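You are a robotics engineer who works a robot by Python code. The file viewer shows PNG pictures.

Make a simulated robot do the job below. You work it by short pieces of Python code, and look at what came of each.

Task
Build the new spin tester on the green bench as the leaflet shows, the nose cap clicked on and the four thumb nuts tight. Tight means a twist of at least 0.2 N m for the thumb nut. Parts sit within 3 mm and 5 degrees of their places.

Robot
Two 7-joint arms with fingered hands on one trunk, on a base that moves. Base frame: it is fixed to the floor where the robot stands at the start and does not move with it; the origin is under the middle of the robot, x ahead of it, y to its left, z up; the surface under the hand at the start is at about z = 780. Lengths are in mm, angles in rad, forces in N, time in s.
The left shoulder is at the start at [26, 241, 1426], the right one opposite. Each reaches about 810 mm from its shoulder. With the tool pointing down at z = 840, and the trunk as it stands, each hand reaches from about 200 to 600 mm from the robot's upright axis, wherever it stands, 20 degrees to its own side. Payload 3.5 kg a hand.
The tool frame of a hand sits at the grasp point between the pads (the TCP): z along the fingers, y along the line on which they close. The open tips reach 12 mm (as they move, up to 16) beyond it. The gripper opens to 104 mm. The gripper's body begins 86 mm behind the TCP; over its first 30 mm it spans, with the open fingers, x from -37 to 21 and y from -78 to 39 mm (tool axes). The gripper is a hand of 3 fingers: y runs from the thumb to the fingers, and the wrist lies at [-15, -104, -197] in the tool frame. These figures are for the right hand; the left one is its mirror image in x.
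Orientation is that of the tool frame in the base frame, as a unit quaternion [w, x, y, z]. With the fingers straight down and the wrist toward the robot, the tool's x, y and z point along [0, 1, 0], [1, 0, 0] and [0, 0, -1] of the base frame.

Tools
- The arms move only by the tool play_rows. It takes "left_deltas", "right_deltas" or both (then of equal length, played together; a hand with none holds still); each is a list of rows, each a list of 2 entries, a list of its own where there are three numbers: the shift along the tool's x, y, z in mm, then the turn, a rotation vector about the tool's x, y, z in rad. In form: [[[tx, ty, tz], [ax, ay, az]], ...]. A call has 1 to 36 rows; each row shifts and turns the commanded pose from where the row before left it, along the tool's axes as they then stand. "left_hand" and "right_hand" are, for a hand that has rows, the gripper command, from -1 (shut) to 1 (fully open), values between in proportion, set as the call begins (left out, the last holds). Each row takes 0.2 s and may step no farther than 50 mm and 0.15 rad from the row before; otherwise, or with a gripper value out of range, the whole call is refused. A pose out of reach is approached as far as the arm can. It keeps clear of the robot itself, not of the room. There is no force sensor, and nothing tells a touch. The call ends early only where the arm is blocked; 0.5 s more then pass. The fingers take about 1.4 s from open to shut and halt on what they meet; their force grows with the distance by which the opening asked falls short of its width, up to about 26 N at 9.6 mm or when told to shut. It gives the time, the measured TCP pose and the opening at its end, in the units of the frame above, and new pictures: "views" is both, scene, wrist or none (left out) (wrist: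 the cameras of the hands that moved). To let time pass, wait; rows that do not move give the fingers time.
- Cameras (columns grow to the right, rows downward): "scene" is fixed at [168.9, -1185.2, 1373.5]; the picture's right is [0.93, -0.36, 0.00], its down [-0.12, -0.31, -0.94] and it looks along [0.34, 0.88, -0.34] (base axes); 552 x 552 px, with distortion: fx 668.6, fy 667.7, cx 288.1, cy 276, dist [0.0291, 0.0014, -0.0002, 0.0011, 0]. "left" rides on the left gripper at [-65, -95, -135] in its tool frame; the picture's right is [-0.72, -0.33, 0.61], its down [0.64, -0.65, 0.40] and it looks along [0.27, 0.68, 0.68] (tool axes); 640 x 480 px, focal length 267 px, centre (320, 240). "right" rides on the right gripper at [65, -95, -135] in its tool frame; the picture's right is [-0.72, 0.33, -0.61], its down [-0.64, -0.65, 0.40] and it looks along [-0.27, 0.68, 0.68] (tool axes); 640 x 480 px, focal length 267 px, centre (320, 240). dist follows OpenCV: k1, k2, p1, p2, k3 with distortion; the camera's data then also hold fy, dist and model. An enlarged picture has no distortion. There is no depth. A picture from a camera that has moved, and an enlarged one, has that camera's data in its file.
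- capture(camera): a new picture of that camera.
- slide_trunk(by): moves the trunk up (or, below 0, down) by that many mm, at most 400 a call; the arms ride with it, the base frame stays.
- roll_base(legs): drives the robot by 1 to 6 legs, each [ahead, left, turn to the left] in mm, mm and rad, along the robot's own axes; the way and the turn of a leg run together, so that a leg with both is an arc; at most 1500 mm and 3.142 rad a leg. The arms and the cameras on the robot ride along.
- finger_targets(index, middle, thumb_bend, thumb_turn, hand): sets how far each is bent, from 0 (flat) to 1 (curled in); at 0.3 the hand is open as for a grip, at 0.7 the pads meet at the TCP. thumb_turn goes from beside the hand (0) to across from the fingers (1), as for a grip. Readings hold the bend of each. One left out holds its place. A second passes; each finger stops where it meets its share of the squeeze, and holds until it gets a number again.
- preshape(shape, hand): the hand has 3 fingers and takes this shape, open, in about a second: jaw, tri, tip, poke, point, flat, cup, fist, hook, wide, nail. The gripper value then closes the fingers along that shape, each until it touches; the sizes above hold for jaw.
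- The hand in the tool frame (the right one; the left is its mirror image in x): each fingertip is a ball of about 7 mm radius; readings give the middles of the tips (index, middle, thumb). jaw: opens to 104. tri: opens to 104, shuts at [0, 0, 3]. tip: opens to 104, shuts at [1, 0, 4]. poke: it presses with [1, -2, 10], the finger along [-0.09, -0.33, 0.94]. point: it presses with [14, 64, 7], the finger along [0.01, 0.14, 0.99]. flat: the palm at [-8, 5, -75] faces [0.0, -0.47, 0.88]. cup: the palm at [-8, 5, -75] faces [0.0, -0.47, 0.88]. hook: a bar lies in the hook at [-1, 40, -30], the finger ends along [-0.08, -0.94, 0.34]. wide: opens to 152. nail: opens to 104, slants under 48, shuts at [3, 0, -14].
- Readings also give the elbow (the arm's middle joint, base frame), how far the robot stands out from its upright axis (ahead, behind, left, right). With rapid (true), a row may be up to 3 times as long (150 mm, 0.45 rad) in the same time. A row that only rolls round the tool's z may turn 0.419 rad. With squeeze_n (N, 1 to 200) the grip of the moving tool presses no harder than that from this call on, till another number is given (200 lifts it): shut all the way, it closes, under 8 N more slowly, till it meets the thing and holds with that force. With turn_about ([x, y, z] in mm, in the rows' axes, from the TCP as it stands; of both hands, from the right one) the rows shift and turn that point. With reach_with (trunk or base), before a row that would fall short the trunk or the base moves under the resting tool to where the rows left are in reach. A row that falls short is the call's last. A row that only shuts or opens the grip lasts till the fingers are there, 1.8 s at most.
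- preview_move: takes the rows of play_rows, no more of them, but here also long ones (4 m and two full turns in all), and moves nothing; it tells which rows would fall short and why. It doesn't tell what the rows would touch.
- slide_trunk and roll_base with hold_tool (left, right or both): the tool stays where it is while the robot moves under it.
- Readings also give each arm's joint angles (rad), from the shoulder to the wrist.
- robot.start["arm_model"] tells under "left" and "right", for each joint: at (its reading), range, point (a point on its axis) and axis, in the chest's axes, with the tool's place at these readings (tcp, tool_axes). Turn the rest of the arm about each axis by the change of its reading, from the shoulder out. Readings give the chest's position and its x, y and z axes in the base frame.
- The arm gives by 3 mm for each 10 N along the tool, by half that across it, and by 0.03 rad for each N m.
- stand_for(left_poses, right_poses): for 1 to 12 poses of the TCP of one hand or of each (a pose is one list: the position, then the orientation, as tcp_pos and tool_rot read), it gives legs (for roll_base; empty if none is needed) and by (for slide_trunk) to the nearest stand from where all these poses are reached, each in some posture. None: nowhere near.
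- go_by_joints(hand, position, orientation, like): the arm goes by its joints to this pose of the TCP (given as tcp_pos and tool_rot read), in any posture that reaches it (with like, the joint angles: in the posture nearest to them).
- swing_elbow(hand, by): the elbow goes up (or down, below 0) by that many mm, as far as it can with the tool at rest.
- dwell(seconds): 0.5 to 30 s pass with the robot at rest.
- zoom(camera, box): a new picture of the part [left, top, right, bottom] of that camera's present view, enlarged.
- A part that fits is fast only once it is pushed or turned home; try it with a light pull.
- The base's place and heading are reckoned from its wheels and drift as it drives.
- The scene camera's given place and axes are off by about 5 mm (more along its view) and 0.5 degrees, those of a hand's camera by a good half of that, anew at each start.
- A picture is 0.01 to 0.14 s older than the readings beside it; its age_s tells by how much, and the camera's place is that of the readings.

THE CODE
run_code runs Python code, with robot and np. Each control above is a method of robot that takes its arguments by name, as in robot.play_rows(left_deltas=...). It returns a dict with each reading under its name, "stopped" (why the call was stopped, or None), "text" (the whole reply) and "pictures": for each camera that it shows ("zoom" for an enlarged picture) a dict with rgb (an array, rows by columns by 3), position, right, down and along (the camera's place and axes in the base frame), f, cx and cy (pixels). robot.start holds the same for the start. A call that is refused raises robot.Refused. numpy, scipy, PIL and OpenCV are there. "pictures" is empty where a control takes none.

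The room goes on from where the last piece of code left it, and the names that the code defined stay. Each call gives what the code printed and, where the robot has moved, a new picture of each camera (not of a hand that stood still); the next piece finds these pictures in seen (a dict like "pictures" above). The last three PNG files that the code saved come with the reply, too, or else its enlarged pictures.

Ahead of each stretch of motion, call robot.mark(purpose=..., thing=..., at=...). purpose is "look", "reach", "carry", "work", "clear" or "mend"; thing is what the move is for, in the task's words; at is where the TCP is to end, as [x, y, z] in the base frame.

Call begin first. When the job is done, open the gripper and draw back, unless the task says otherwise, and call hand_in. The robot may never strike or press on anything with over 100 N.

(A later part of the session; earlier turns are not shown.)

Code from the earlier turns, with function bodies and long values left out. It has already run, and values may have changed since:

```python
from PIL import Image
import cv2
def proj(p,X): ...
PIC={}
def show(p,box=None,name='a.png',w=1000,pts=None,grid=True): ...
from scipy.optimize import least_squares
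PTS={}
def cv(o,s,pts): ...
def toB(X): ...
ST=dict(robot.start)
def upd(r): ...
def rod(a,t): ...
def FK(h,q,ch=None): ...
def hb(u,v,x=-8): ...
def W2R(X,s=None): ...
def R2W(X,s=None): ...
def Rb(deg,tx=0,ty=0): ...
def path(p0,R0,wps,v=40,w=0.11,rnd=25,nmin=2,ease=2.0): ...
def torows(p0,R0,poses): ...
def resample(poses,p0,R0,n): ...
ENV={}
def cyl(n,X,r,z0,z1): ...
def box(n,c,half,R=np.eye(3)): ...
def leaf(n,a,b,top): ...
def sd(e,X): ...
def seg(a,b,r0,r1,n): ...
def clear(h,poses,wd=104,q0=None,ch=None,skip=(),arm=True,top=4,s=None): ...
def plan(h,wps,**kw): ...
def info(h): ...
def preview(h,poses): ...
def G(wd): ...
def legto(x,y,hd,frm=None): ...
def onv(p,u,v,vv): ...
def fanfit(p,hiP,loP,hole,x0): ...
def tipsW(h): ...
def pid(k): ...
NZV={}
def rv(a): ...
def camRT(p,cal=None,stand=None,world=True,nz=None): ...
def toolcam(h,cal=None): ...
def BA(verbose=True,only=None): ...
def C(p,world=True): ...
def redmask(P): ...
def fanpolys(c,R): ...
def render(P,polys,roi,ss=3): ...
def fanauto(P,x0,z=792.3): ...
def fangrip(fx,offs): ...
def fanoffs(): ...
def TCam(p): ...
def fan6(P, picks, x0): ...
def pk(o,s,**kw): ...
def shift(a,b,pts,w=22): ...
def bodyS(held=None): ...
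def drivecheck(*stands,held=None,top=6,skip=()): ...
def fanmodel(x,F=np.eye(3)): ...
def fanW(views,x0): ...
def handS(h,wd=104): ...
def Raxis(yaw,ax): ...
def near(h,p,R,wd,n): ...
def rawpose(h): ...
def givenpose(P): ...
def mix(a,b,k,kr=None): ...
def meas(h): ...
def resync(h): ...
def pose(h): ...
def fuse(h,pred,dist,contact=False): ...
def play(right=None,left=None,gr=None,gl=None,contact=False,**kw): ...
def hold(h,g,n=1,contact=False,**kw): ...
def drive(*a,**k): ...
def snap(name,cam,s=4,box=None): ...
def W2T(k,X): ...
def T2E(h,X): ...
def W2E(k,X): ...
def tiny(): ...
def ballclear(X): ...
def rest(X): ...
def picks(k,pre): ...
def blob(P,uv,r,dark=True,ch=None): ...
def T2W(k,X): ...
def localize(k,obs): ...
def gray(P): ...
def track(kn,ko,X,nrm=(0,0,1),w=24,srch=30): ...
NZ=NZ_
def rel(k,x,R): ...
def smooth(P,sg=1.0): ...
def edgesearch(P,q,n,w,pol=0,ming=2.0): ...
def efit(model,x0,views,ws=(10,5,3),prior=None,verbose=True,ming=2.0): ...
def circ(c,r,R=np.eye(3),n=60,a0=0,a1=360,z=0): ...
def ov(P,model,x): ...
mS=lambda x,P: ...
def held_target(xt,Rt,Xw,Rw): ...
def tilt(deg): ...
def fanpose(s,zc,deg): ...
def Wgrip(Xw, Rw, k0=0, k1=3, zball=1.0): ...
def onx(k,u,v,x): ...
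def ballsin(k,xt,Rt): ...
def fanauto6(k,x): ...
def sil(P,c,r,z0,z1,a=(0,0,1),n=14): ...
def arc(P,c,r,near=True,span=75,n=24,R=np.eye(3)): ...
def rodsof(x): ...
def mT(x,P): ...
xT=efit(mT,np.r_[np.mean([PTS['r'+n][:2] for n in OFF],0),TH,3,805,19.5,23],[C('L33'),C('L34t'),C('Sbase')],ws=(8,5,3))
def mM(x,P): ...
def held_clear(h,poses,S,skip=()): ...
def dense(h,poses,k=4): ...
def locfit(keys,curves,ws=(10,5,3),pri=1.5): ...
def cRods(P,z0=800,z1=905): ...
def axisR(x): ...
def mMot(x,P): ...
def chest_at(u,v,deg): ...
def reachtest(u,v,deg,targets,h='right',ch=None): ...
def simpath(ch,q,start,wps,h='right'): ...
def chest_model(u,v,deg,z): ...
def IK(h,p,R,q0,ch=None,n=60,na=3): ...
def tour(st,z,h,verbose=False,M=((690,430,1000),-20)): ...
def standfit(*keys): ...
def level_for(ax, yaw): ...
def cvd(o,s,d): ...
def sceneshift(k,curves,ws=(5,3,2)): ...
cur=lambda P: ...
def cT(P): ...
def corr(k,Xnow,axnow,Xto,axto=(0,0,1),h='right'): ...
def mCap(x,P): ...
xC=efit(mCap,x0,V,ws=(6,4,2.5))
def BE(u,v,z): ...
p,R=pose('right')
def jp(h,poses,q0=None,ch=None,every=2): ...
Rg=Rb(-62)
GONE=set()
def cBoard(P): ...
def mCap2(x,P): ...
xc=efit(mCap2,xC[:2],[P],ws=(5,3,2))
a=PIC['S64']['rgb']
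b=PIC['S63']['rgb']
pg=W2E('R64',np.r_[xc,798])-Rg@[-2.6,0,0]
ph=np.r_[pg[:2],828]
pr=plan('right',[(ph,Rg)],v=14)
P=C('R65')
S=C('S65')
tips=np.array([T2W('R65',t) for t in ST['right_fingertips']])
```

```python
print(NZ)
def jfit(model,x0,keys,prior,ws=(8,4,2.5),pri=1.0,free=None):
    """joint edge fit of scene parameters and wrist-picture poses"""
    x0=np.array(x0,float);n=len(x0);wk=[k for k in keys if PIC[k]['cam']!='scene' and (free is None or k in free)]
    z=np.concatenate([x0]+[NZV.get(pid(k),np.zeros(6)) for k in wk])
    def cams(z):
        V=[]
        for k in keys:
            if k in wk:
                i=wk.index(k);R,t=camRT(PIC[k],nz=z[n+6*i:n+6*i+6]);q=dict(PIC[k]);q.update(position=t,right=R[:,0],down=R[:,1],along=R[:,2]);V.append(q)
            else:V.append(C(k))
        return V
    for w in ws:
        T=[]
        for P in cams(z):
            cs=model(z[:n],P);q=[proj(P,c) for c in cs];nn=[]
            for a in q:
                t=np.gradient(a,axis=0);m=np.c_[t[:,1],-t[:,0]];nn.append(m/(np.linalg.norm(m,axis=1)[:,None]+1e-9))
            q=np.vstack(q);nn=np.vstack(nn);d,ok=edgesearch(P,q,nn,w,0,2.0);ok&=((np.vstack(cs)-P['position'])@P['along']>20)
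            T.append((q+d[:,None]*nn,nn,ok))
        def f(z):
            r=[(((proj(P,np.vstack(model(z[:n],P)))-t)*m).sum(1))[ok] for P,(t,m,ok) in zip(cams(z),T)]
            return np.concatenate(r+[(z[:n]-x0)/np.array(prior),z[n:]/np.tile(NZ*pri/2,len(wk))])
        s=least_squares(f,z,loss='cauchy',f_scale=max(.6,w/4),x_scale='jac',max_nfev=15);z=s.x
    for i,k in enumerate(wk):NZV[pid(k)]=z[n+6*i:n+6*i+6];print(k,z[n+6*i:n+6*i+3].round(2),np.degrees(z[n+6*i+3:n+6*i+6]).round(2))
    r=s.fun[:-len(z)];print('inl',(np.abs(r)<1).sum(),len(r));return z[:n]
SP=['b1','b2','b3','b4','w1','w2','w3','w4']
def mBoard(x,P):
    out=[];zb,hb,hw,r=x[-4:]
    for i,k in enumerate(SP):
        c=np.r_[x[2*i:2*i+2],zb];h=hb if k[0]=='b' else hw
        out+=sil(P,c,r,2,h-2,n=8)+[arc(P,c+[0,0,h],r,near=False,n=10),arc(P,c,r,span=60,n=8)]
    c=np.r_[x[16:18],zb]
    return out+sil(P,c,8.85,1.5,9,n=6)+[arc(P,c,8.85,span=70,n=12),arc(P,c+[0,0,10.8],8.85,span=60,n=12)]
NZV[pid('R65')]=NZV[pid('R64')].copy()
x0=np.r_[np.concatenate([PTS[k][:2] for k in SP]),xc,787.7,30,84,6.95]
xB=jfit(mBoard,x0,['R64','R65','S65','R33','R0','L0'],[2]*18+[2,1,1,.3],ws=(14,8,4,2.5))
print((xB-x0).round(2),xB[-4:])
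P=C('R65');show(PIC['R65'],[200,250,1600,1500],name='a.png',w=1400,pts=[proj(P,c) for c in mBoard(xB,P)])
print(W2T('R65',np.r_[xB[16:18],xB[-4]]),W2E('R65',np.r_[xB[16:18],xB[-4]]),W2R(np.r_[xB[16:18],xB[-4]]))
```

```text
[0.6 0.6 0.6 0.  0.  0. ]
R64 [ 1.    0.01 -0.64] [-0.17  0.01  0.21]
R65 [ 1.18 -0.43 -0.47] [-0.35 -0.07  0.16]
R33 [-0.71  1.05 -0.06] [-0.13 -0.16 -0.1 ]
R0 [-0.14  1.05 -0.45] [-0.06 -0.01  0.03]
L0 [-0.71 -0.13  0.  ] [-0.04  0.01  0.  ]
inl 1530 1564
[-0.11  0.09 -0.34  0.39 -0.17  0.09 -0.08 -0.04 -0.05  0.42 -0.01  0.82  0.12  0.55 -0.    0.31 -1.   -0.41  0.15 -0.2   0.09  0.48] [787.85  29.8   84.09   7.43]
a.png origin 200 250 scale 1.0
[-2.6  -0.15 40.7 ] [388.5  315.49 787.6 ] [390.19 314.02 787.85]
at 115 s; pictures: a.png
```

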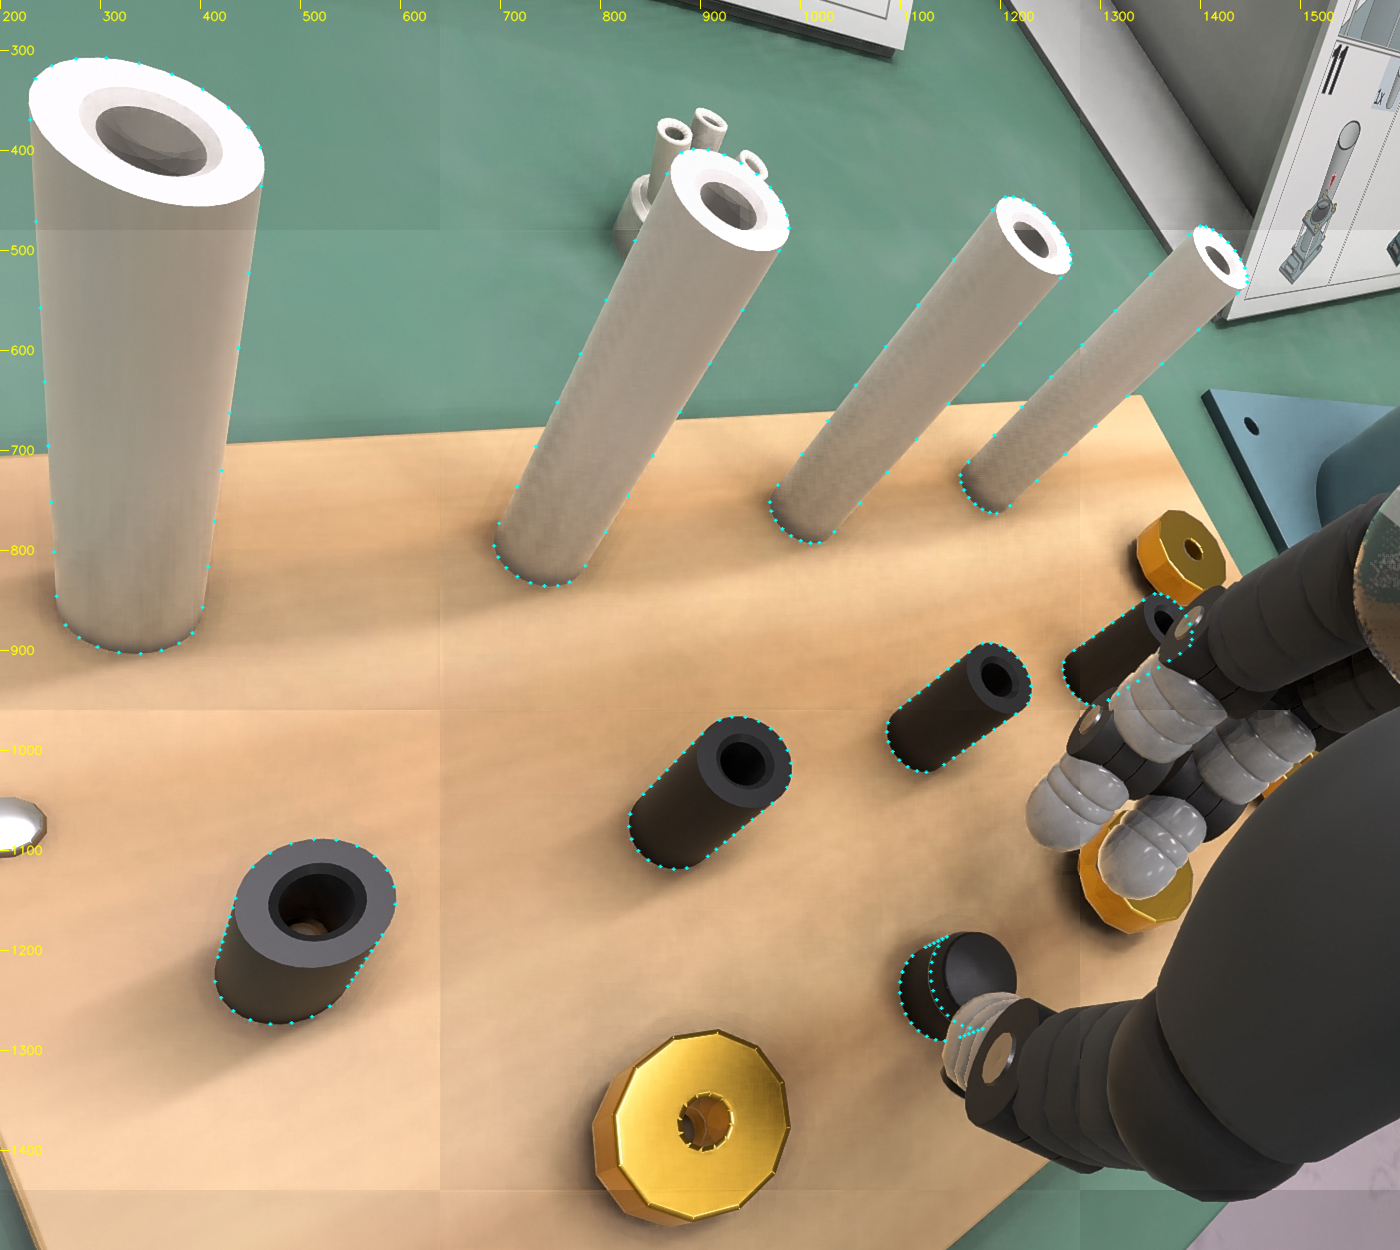

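```python
for i,k in enumerate(SP):
    PTS[k]=np.r_[xB[2*i:2*i+2],787.85+(30 if k[0]=='b' else 84)];ENV[k]=('c',toB(PTS[k])[:2],7.5,787,PTS[k][2])
ZB=787.85
def cBoard(P):
    out=[]
    for k in SP:
        if k in GONE:continue
        c=PTS[k];out+=sil(P,np.r_[c[:2],0],7.45,790,c[2]-2,n=8)+[arc(P,c,7.45,near=False,n=10),arc(P,np.r_[c[:2],ZB],7.45,span=60,n=8)]
    return out
p,R=pose('right');pg=p+R@[0,0,27.3]
pr=plan('right',[(pg,R)],v=9);clear('right',pr,32,skip=('cap','table'))
r=play(right=pr)
r=hold('right',-1,1,contact=True,squeeze_n=10)
snap('R66','right',6,[230,220,390,380]);snap('S66','scene',6,[110,235,202,327])
show(PIC['R66'],name='a.png',w=900);show(PIC['S66'],[120,250,300,400],name='b.png',w=1000)
```

```text
right clear: [('nutB', 7, 'finger', 5), ('b3', 7, 'finger', 5), ('nutC', 11, 'finger', 5), ('b4', 34, 'finger', 5)] ('ikerr 0.0', 'q', [1.04, 1.83, -2.34, 1.87, -0.04, -0.76, 2.82], 'elbow', [341.0, 304.0, 1273.0])
right meas-cmd [ 0.2 -0.6 -0.2] [-0.21 -0.04  0.02]
right t 116.5 tcp [390.62 316.88 800.92] benchW [454.  241.5 800.9] yaw/tilt [-62.01  -0.3   -0.1 ] w 33.0 q [0.967, 1.812, -2.297, 1.873, -0.052, -0.77, 2.85] elbowB [ 348.  306. 1274.] tips [[6.1, 22.5, 4.2], [-10.7, 22.5, 4.1], [0.6, -22.8, 3.5]]
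right meas-cmd [-0.  -0.5  0.1] [-0.12 -0.02 -0.01]
right t 118.1 tcp [390.62 316.88 800.92] benchW [454.  241.5 800.9] yaw/tilt [-62.01  -0.3   -0.1 ] w 10.4 q [0.967, 1.812, -2.297, 1.873, -0.052, -0.77, 2.85] elbowB [ 349.  306. 1273.] tips [[6.1, 6.3, 4.2], [-11.2, 12.6, 4.4], [0.1, -13.5, 1.7]]
a.png origin 0 0 scale 0.7031
b.png origin 120 250 scale 5.5556
at 118 s; pictures: scene, right, a.png, b.png
```

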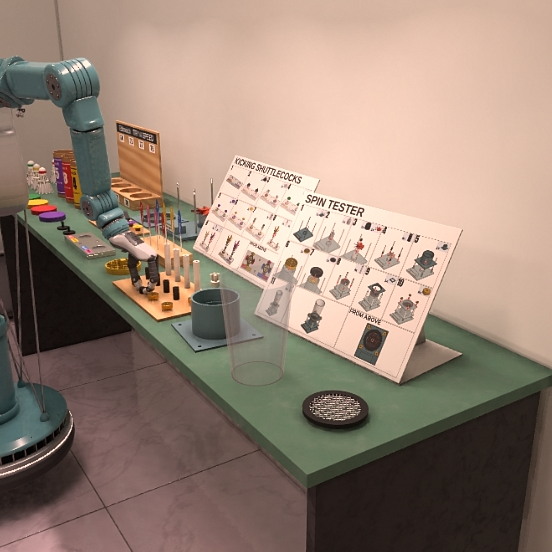

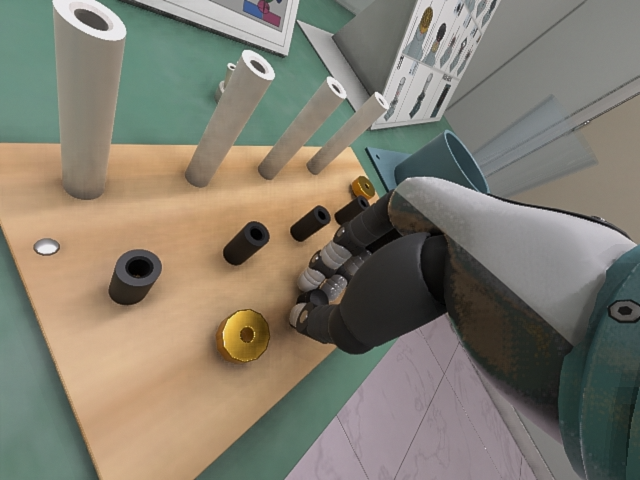

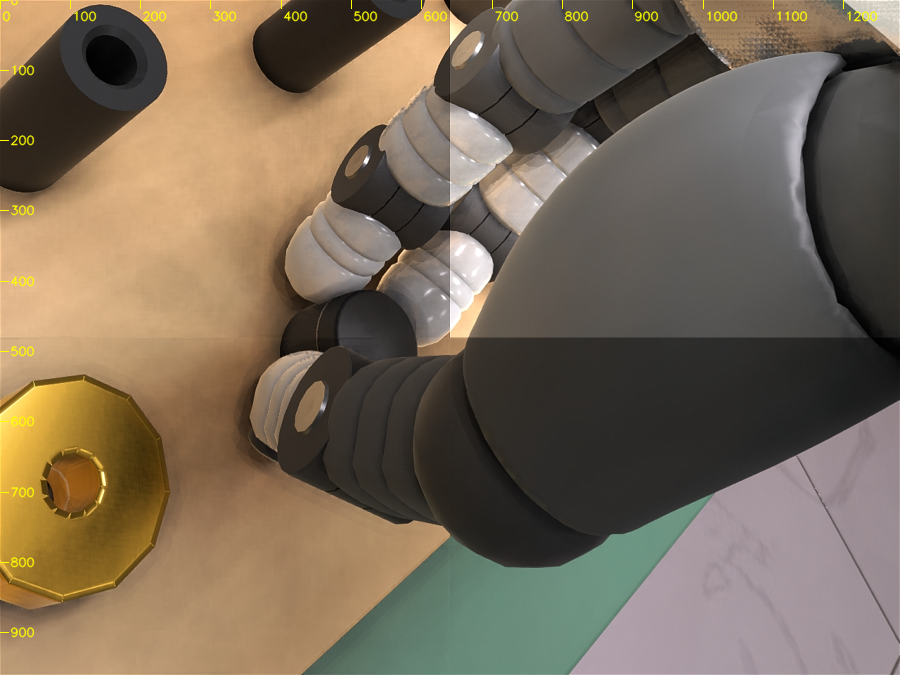

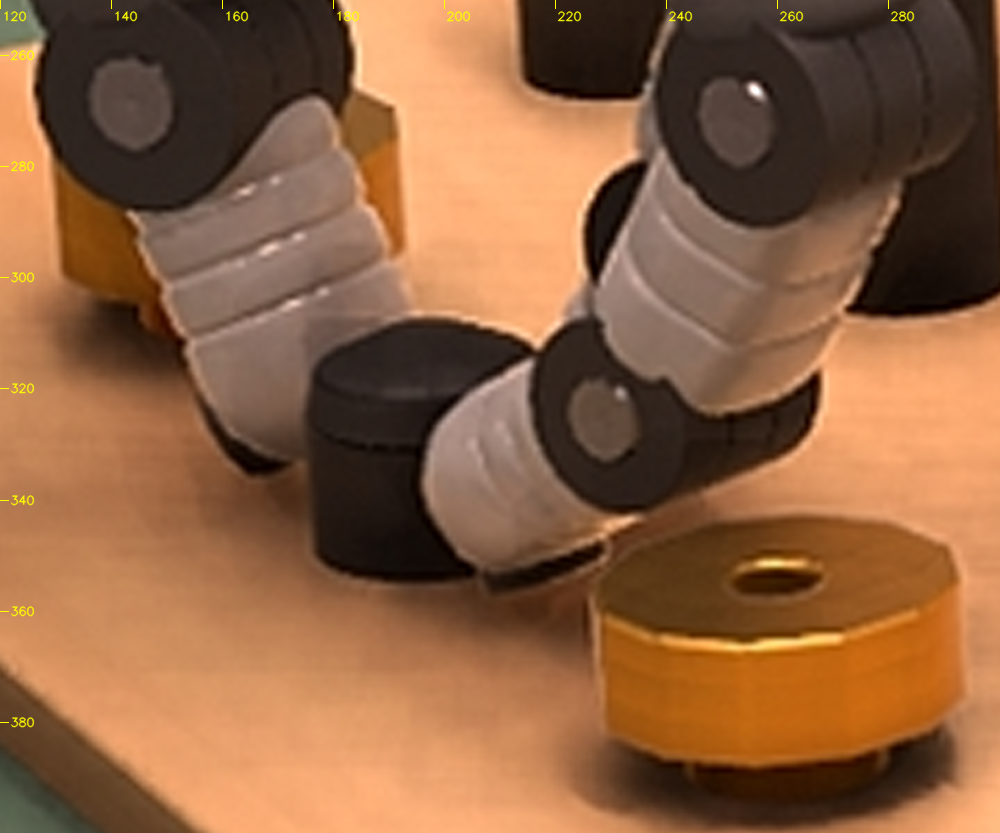

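```python
snap('R66w','right',4);NZV[pid('R66w')]=NZV[pid('R65')].copy()
locfit(['R66w','R66'],cBoard,ws=(6,3,2))
def mCap3(x,P):
    c=np.r_[x[:2],ZB]
    o=[circ(c+[0,0,10.8],8.85,n=40),circ(c,8.85,n=40),circ(c+[0,0,14.2],7.9,n=40)]
    return o
P=C('R66');S=C('S66')
g=T2W('R66',[-6.9,-.9,13])[:2]
xs=efit(lambda x,P: (sil(P,np.r_[x,ZB],8.85,1,9)[:1]+sil(P,np.r_[x,ZB],8.85,1,9)[1:]+[arc(P,np.r_[x,ZB],8.85,span=60),arc(P,np.r_[x,ZB+10.8],8.85,span=50)]),g,[P,S],ws=(8,4,2.5))
print(W2T('R66',np.r_[xs,ZB]))
show(PIC['R66'],[330,330,680,680],name='a.png',w=900,pts=[proj(P,c) for c in mCap3(xs,P)]);show(PIC['S66'],[150,280,250,380],name='b.png',w=800,pts=[proj(S,c) for c in mCap3(xs,P)])
```

```text
R66w nz [ 1.21 -0.28 -0.2 ] [-0.23  0.03  0.15] inl 272 / 274
fit [386.78 328.82] inliers 39 of 152 rms 0.71
[-7.04  0.06 13.37]
a.png origin 330 330 scale 2.5714
b.png origin 150 280 scale 8.0
at 118 s; pictures: a.png, b.png
```

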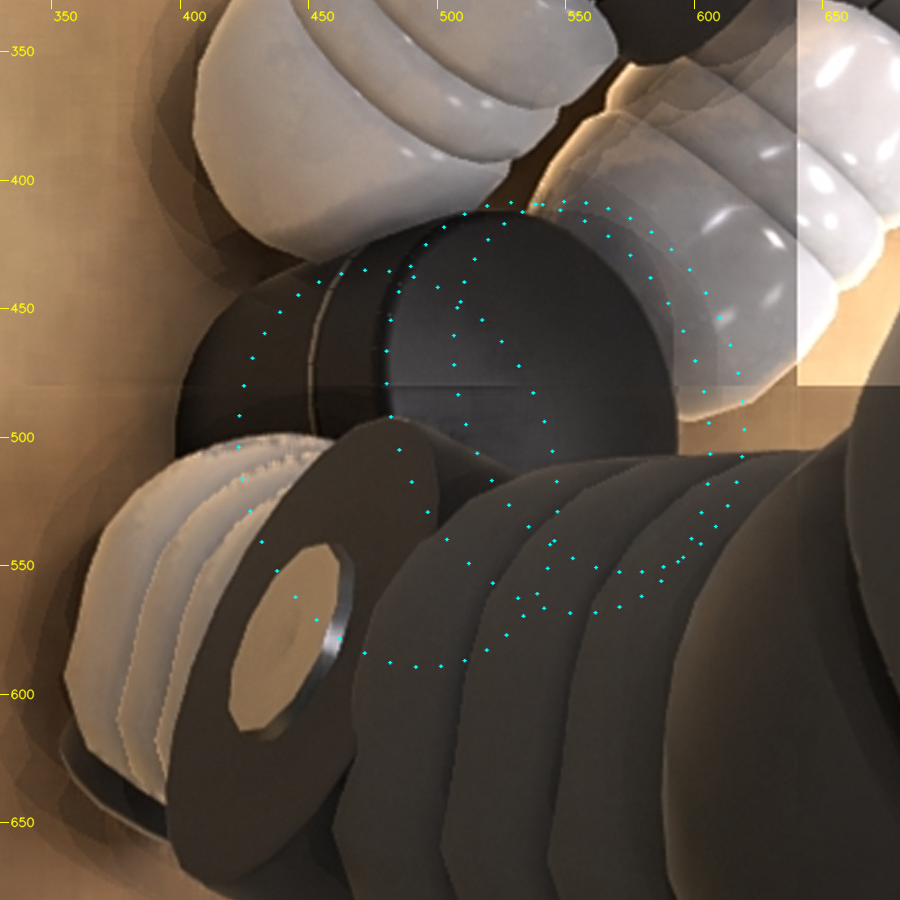

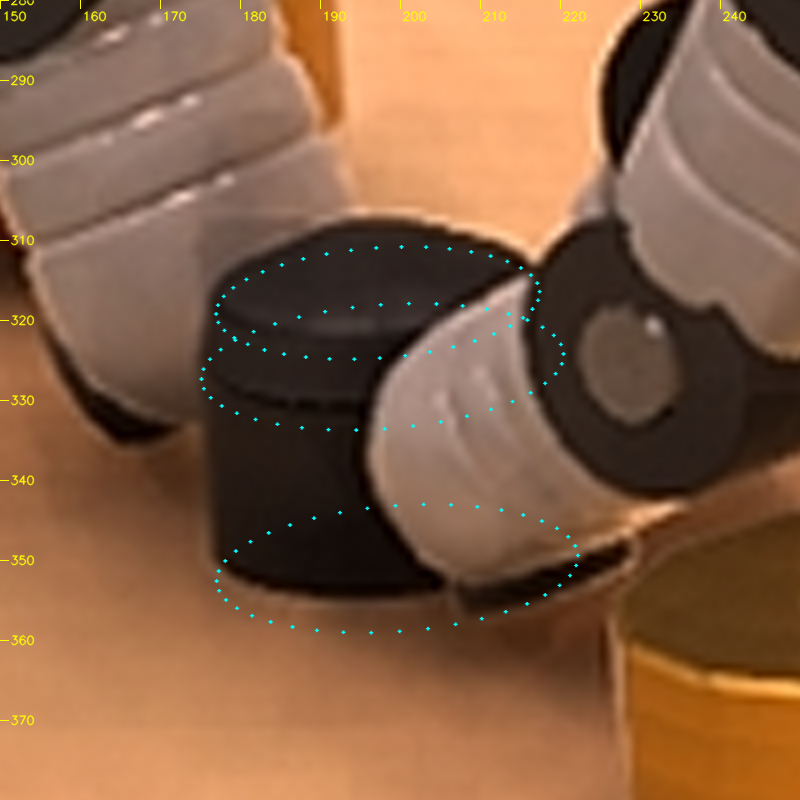

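```python
def mCapG(x,P):
    R=axisR(x[3:5]);c=x[:3];a=R[:,2]
    if P['cam']=='scene':
        d=P['position']-c;a0=np.degrees(np.arctan2(d[1],d[0]))
        return [circ(c,8.85,R,12,a0-75,a0+15),circ(c+a*10.8,8.85,R,10,a0-70,a0-5),circ(c+a*14.2,7.9,R,10,a0-70,a0+5),min(sil(P,c,8.85,1,10,a,8),key=lambda s:proj(P,s)[0,0])]
    d=P['position']-c;a0=np.degrees(np.arctan2(d[1],d[0]))
    return [circ(c,8.85,R,12,a0-75,a0-5),circ(c+a*10.8,8.85,R,12,a0-70,a0-5),circ(c+a*14.2,7.9,R,30,a0-190,a0-10),min(sil(P,c,8.85,1,10,a,8),key=lambda s:proj(P,s)[0,1])]
g=T2W('R66',[-3.8,-3,13.3])
xs=efit(mCapG,np.r_[g,0,0],[P,S],ws=(8,4,2.5),prior=[3,3,1,.1,.1])
print(W2T('R66',xs[:3]))
tp=np.array(ST['right_fingertips'])
def ballc(P,c,r,n=40):
    d=c-P['position'];d/=np.linalg.norm(d);e1=np.cross(d,[0,0,1.]);e1/=np.linalg.norm(e1);e2=np.cross(d,e1);a=np.linspace(0,2*np.pi,n,endpoint=False)[:,None];return c+r*(np.cos(a)*e1+np.sin(a)*e2)
show(PIC['R66'],[330,300,700,680],name='a.png',w=900,pts=[proj(P,c) for c in mCapG(xs,P)+[ballc(P,T2W('R66',t),7) for t in tp]]);show(PIC['S66'],[140,280,250,380],name='b.png',w=800,pts=[proj(S,c) for c in mCapG(xs,S)+[ballc(S,T2W('R66',t),7) for t in tp]])
print(ST['right_bend'])
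```

```text
fit [386.96 333.11 788.08   0.02   0.01] inliers 55 of 102 rms 0.51
[-4.05 -3.03 13.11]
a.png origin 330 300 scale 2.3684
b.png origin 140 280 scale 7.2727
[0.7, 0.66, 0.64, 1.0]
at 118 s; pictures: a.png, b.png
```

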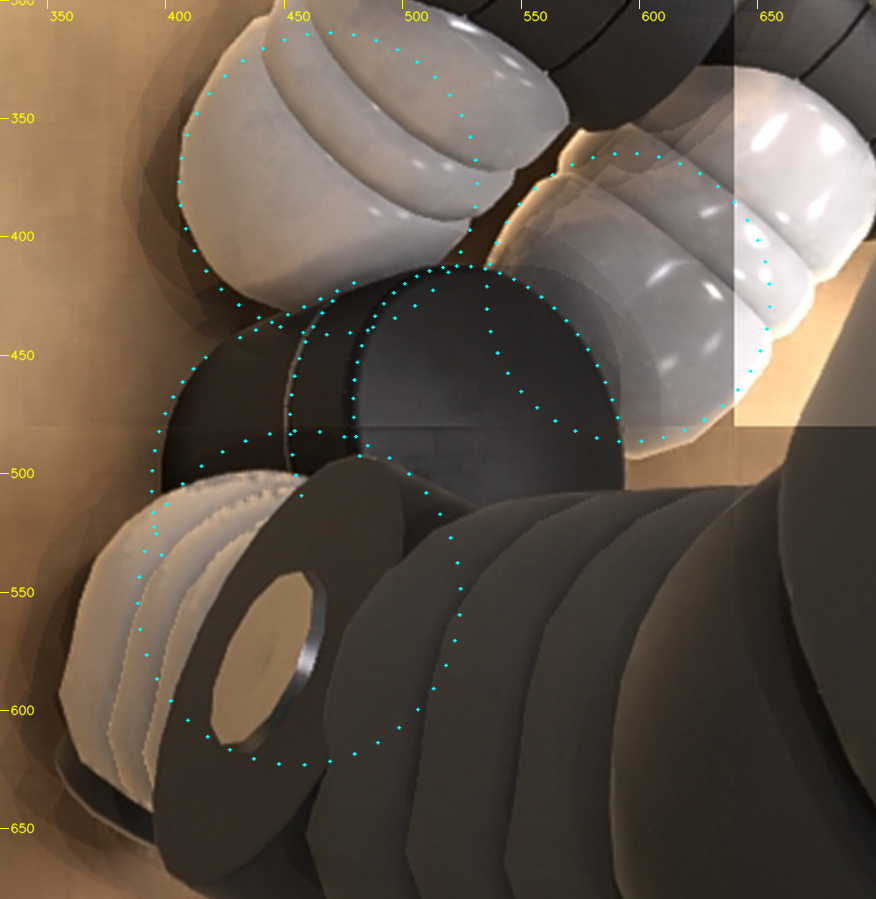

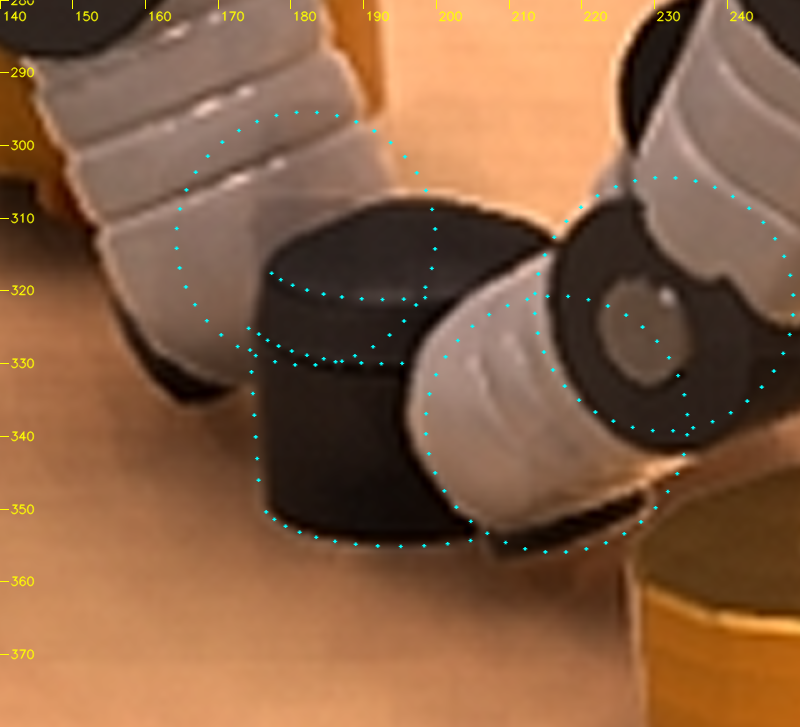

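```python
capT=W2T('R66',xs[:3]);capA=W2T('R66',xs[:3]+axisR(xs[3:5])[:,2])-capT;print(capT,capA)
p,R=pose('right');Rt=Rb(8)
# offset between the kinematic and the seen place at the tester
offT=W2E('R61',np.r_[xT[:2],860])-W2R(np.r_[xT[:2],860]) if False else None
pt=W2R(np.r_[xT[:2],872])-Rt@capT+[1.2,0,0]
pr=plan('right',[(p+[0,0,35],R,14),(p+[0,0,110],R),(BE(545,290,960),Rb(-50)),(BE(695,450,1010),Rb(-25)),(pt+[-10,-10,115],Rb(5)),(pt+[0,0,60],Rt,30),(pt,Rt,18)],v=42)
Q=jp('right',pr);clear('right',pr[4:],14,skip=('cap','table'));held_clear('right',pr[4:],[np.r_[capT+[0,0,-6],11]],skip=('cap',));preview('right',pr);print(len(pr))
```

```text
[-4.05 -3.03 13.11] [-0.01  0.03 -1.  ]
err 0.0 margin [1.52 0.37 0.27 0.29 1.97 0.57 0.15] maxstep [0.15 0.26 0.17 0.12 0.11 0.16 0.21] travel 11.3
right clear: [('shaft', 15, 'finger', 21), ('fan', 24, 'finger', 21), ('rodBL', 33, 'finger', 20), ('motor', 38, 'finger', 21)] ('ikerr 0.0', 'q', [0.78, 0.71, -0.65, 1.33, 0.56, -1.07, 0.6], 'elbow', [511.0, 495.0, 1085.0])
held clear [('shaft', (6, 21)), ('fan', (17, 21)), ('motor', (31, 21)), ('feathers', (40, 6))]
every row is in reach
26
at 118 s; pictures: scene
```

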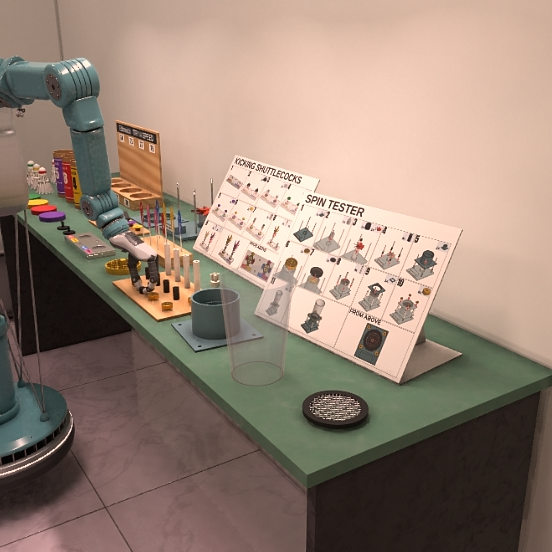

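```python
pt=pt-[0,0,6]
pr=plan('right',[(p+[0,0,35],R,14),(p+[0,0,110],R),(BE(545,290,960),Rb(-50)),(BE(695,450,1010),Rb(-25)),(pt+[-10,-10,120],Rb(5)),(pt+[0,0,60],Rt,30),(pt,Rt,18)],v=42)
robot.mark(purpose='carry',thing='nose cap',at=[float(a) for a in pt])
r=play(right=pr)
snap('R67w','right',4);snap('R67','right',6,[230,220,390,380]);snap('S67','scene',6,[165,180,257,272])
def cT2(P):
    rd=rodsof(xT);out=[]
    for k in ('FL','BL','FR'):out+=sil(P,rd[k],2.95,800,910,n=20)+[arc(P,np.r_[rd[k][:2],793.8],3,span=60,n=10)]
    return out+[arc(P,np.r_[xT[:2],793.8],24,span=50),arc(P,np.r_[xT[:2],805.3],24,span=50)]
locfit(['R67w','R67'],cT2)
P=C('R67');S=C('S67');x0=np.r_[T2W('R67',capT),0,0]
show(PIC['R67'],[150,200,800,800],name='a.png',w=1000,pts=[proj(P,c) for c in mCapG(x0,P)+[circ(np.r_[xT[:2],860.8],2.9),circ(np.r_[xT[:2],849.5],14)]]);show(PIC['S67'],[170,70,300,220],name='b.png',w=1000,pts=[proj(S,c) for c in mCapG(x0,S)+[circ(np.r_[xT[:2],860.8],2.9,n=20)]])
print(x0[:3]-np.r_[xT[:2],860.8])
```

```text
right meas-cmd [-1.4  1.2  1.4] [ 0.02  0.24 -0.36]
right t 124.1 tcp [682.37 828.7  880.19] benchW [842.5 684.3 880.2] yaw/tilt [7.71 0.18 0.08] w 4.8 q [0.754, 0.677, -0.597, 1.325, 0.527, -1.087, 0.574] elbowB [ 506.  497. 1076.] tips [[6.3, 1.4, 2.6], [-11.1, 12.0, 4.2], [1.0, -11.8, 2.9]]
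R67w nz [-0.15 -0.04 -0.07] [ 0.05 -0.12  0.13] inl 207 / 220
a.png origin 150 200 scale 1.5385
b.png origin 170 70 scale 6.6667
[0.25 1.25 6.41]
at 124 s; pictures: scene, right, a.png, b.png
```

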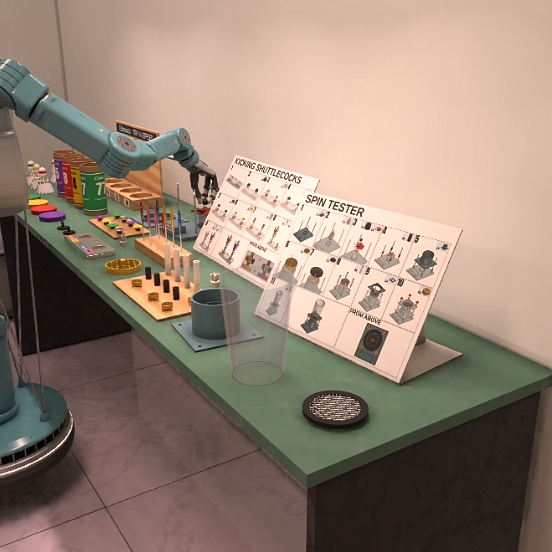

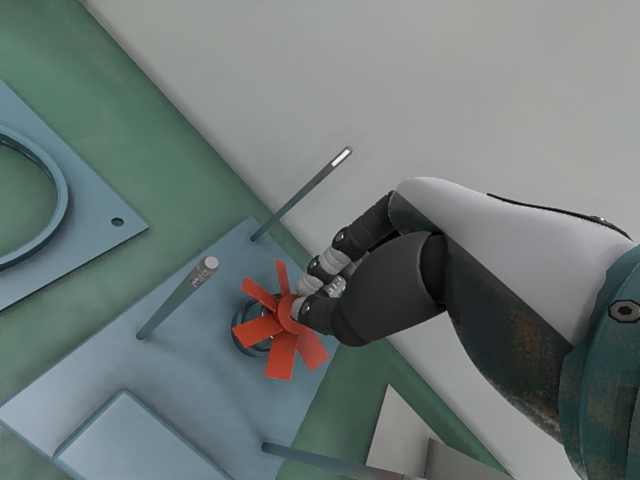

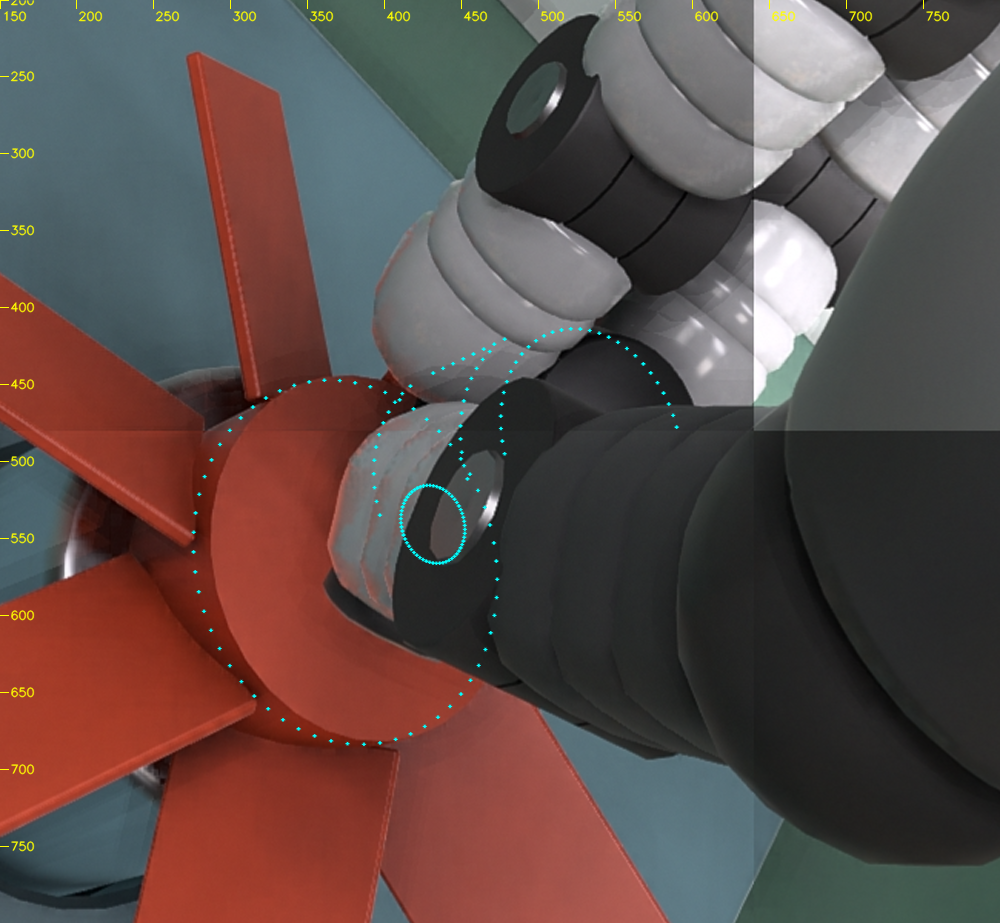

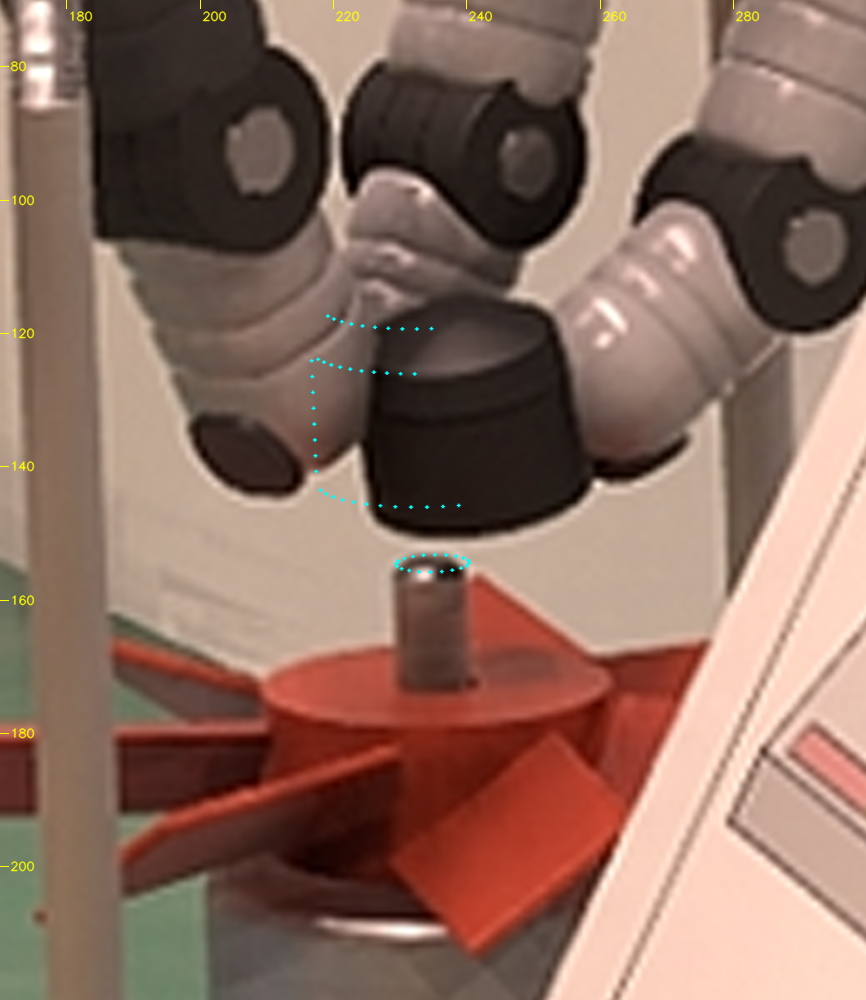

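```python
cur=lambda P: sil(P,np.r_[xT[:2],0],2.85,851,859,n=10)+[arc(P,np.r_[xT[:2],860.8],2.0,near=False,span=50,n=6)]
S=sceneshift('S67',cur,ws=(3,2))
S['position']=C('S67')['position']+S['right']*((S['position']-C('S67')['position'])@S['right'])
P=C('R67')
def a0of(P,c,R):
    d=R.T@(P['position']-c);return np.degrees(np.arctan2(d[1],d[0]))
def mCapH(x,P):
    R=axisR(x[3:5]);c=x[:3];a=R[:,2];a0=a0of(P,c,R)
    if P['cam']=='scene':
        return [circ(c,8.85,R,24,a0-75,a0+75),circ(c+a*10.8,8.85,R,16,a0-65,a0+65),circ(c+a*14.2,7.9,R,16,a0-65,a0+65)]+sil(P,c,8.85,1,10,a,8)
    return [circ(c+a*14.2,7.9,R,30,a0-160,a0-75)]
# start from hand picks
pk_=cv((170,70),6.6667,[(474,500),(466,345)])
best=[]
for ty in (-.2,-.1,0,.1,.2):
  for dy in (-5,-3):
    x0=np.r_[T2W('R67',[-8,-1,14])+[0,dy+4,0],ty,-.08]
    x=efit(mCapH,x0,[P,S],ws=(8,5,3,2),prior=[5,5,5,.3,.3]);best.append(x)
x=best[4]
show(PIC['R67'],[430,340,680,560],name='a.png',w=900,pts=[proj(P,c) for c in mCapH(x,P)+[circ(x[:3]+axisR(x[3:5])[:,2]*14.2,7.9,axisR(x[3:5]))]]);show(PIC['S67'],[210,100,275,165],name='b.png',w=900,pts=[proj(S,c) for c in mCapH(x,S)+cur(S)])
```

```text
fit [-0.4  -1.62] inliers 20 of 26 rms 0.31
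fit [676.11 844.04 866.98  -0.1   -0.14] inliers 40 of 102 rms 0.42
fit [677.08 846.1  864.79  -0.04  -0.18] inliers 32 of 102 rms 0.65
fit [676.84 846.91 865.84   0.14  -0.14] inliers 79 of 102 rms 0.39
fit [676.32 843.96 866.71  -0.13  -0.15] inliers 38 of 102 rms 0.51
fit [676.74 847.42 866.23   0.21  -0.15] inliers 71 of 102 rms 0.38
fit [676.88 846.88 865.83   0.14  -0.14] inliers 75 of 102 rms 0.35
fit [676.64 846.51 866.35   0.19  -0.16] inliers 59 of 102 rms 0.46
fit [676.81 846.93 865.86   0.14  -0.14] inliers 72 of 102 rms 0.35
fit [675.42 842.12 867.56   0.2   -0.14] inliers 56 of 102 rms 0.39
fit [676.42 845.23 866.66   0.19  -0.15] inliers 55 of 102 rms 0.41
a.png origin 430 340 scale 3.6
b.png origin 210 100 scale 13.8462
at 124 s; pictures: a.png, b.png
```

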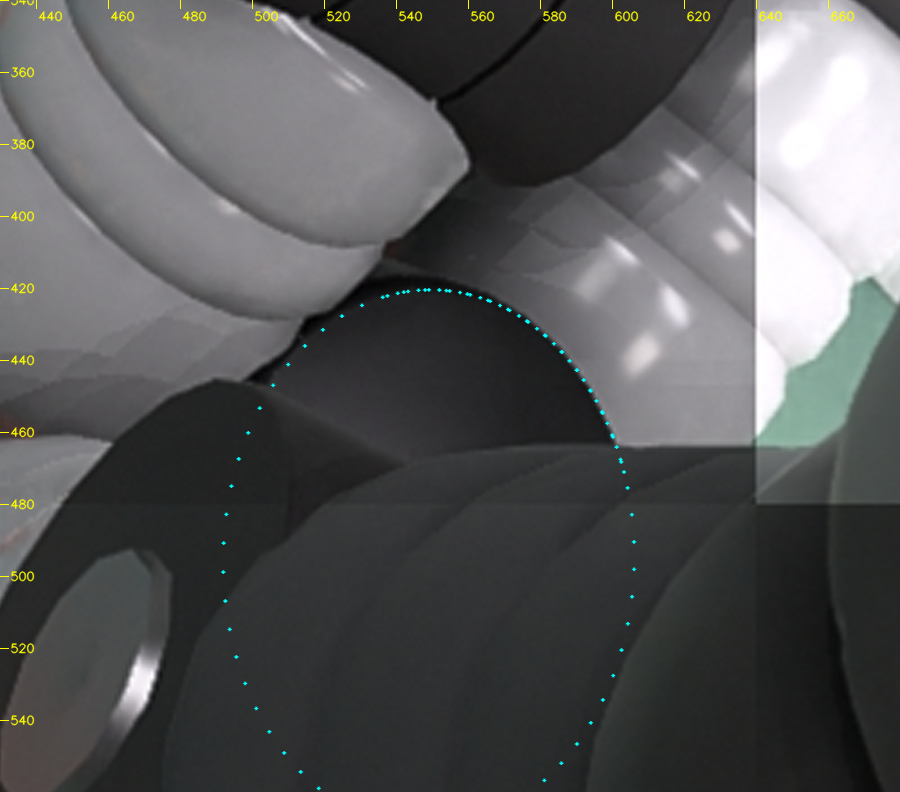

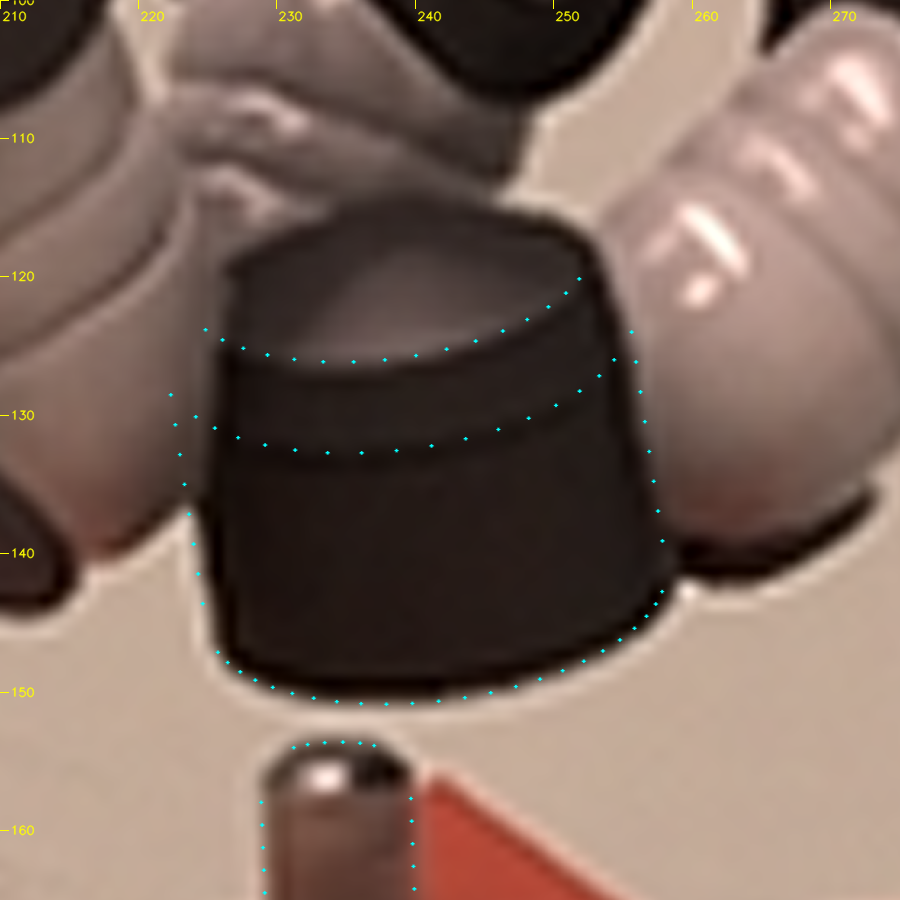

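```python
xk=best[2];ak=axisR(xk[3:5])[:,2];print(ak,W2T('R67',xk[:3]))
p1,R1=corr('R67',xk[:3],ak,np.r_[xT[:2],863.3])
pr=plan('right',[(p1,R1,6)],ease=1.0,w=0.1);print(len(pr));clear('right',pr+[(p1-[0,0,10],R1)],10,skip=('shaft',));preview('right',pr)
r=play(right=pr,squeeze_n=4)
snap('R68w','right',4);snap('R68','right',6,[230,220,390,380]);snap('S68','scene',6,[165,180,257,272])
locfit(['R68w','R68'],cT2)
P=C('R68');S=dict(PIC['S68'],**{k:S[k] for k in ('position','right','down','along')});x0=np.r_[xT[:2],863.3,0,0]
show(PIC['R68'],[350,340,680,620],name='a.png',w=900,pts=[proj(P,c) for c in mCapH(x0,P)]);show(PIC['S68'],[190,100,280,190],name='b.png',w=900,pts=[proj(S,c) for c in mCapH(x0,S)+cur(S)])
```

```text
[-0.14 -0.14  0.98] [-5.53  1.31 14.47]
4
right clear: [('fan', 4, 'finger', 4), ('motor', 18, 'finger', 4), ('rodBL', 26, 'finger', 4), ('rodFL', 43, 'palm', 4)] ('ikerr 0.0', 'q', [0.9, 0.58, -0.66, 1.11, 0.57, -1.23, 0.46], 'elbow', [532.0, 537.0, 1088.0])
every row is in reach
right meas-cmd [-0.1 -1.  -0.3] [ 0.09 -0.18  0.39]
right t 125.2 tcp [679.51 828.78 877.02] benchW [839.7 684.9 877. ] yaw/tilt [ 7.5  10.58 -4.5 ] w 5.1 q [0.902, 0.592, -0.654, 1.133, 0.578, -1.251, 0.454] elbowB [ 534.  536. 1095.] tips [[4.8, 1.7, 2.9], [-11.9, 11.0, 5.1], [-0.4, -14.2, 2.4]]
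R68w nz [-0.87 -0.64  0.24] [ 0.03 -0.14  0.37] inl 174 / 180
a.png origin 350 340 scale 2.7273
b.png origin 190 100 scale 10.0
at 125 s; pictures: scene, right, a.png, b.png
```

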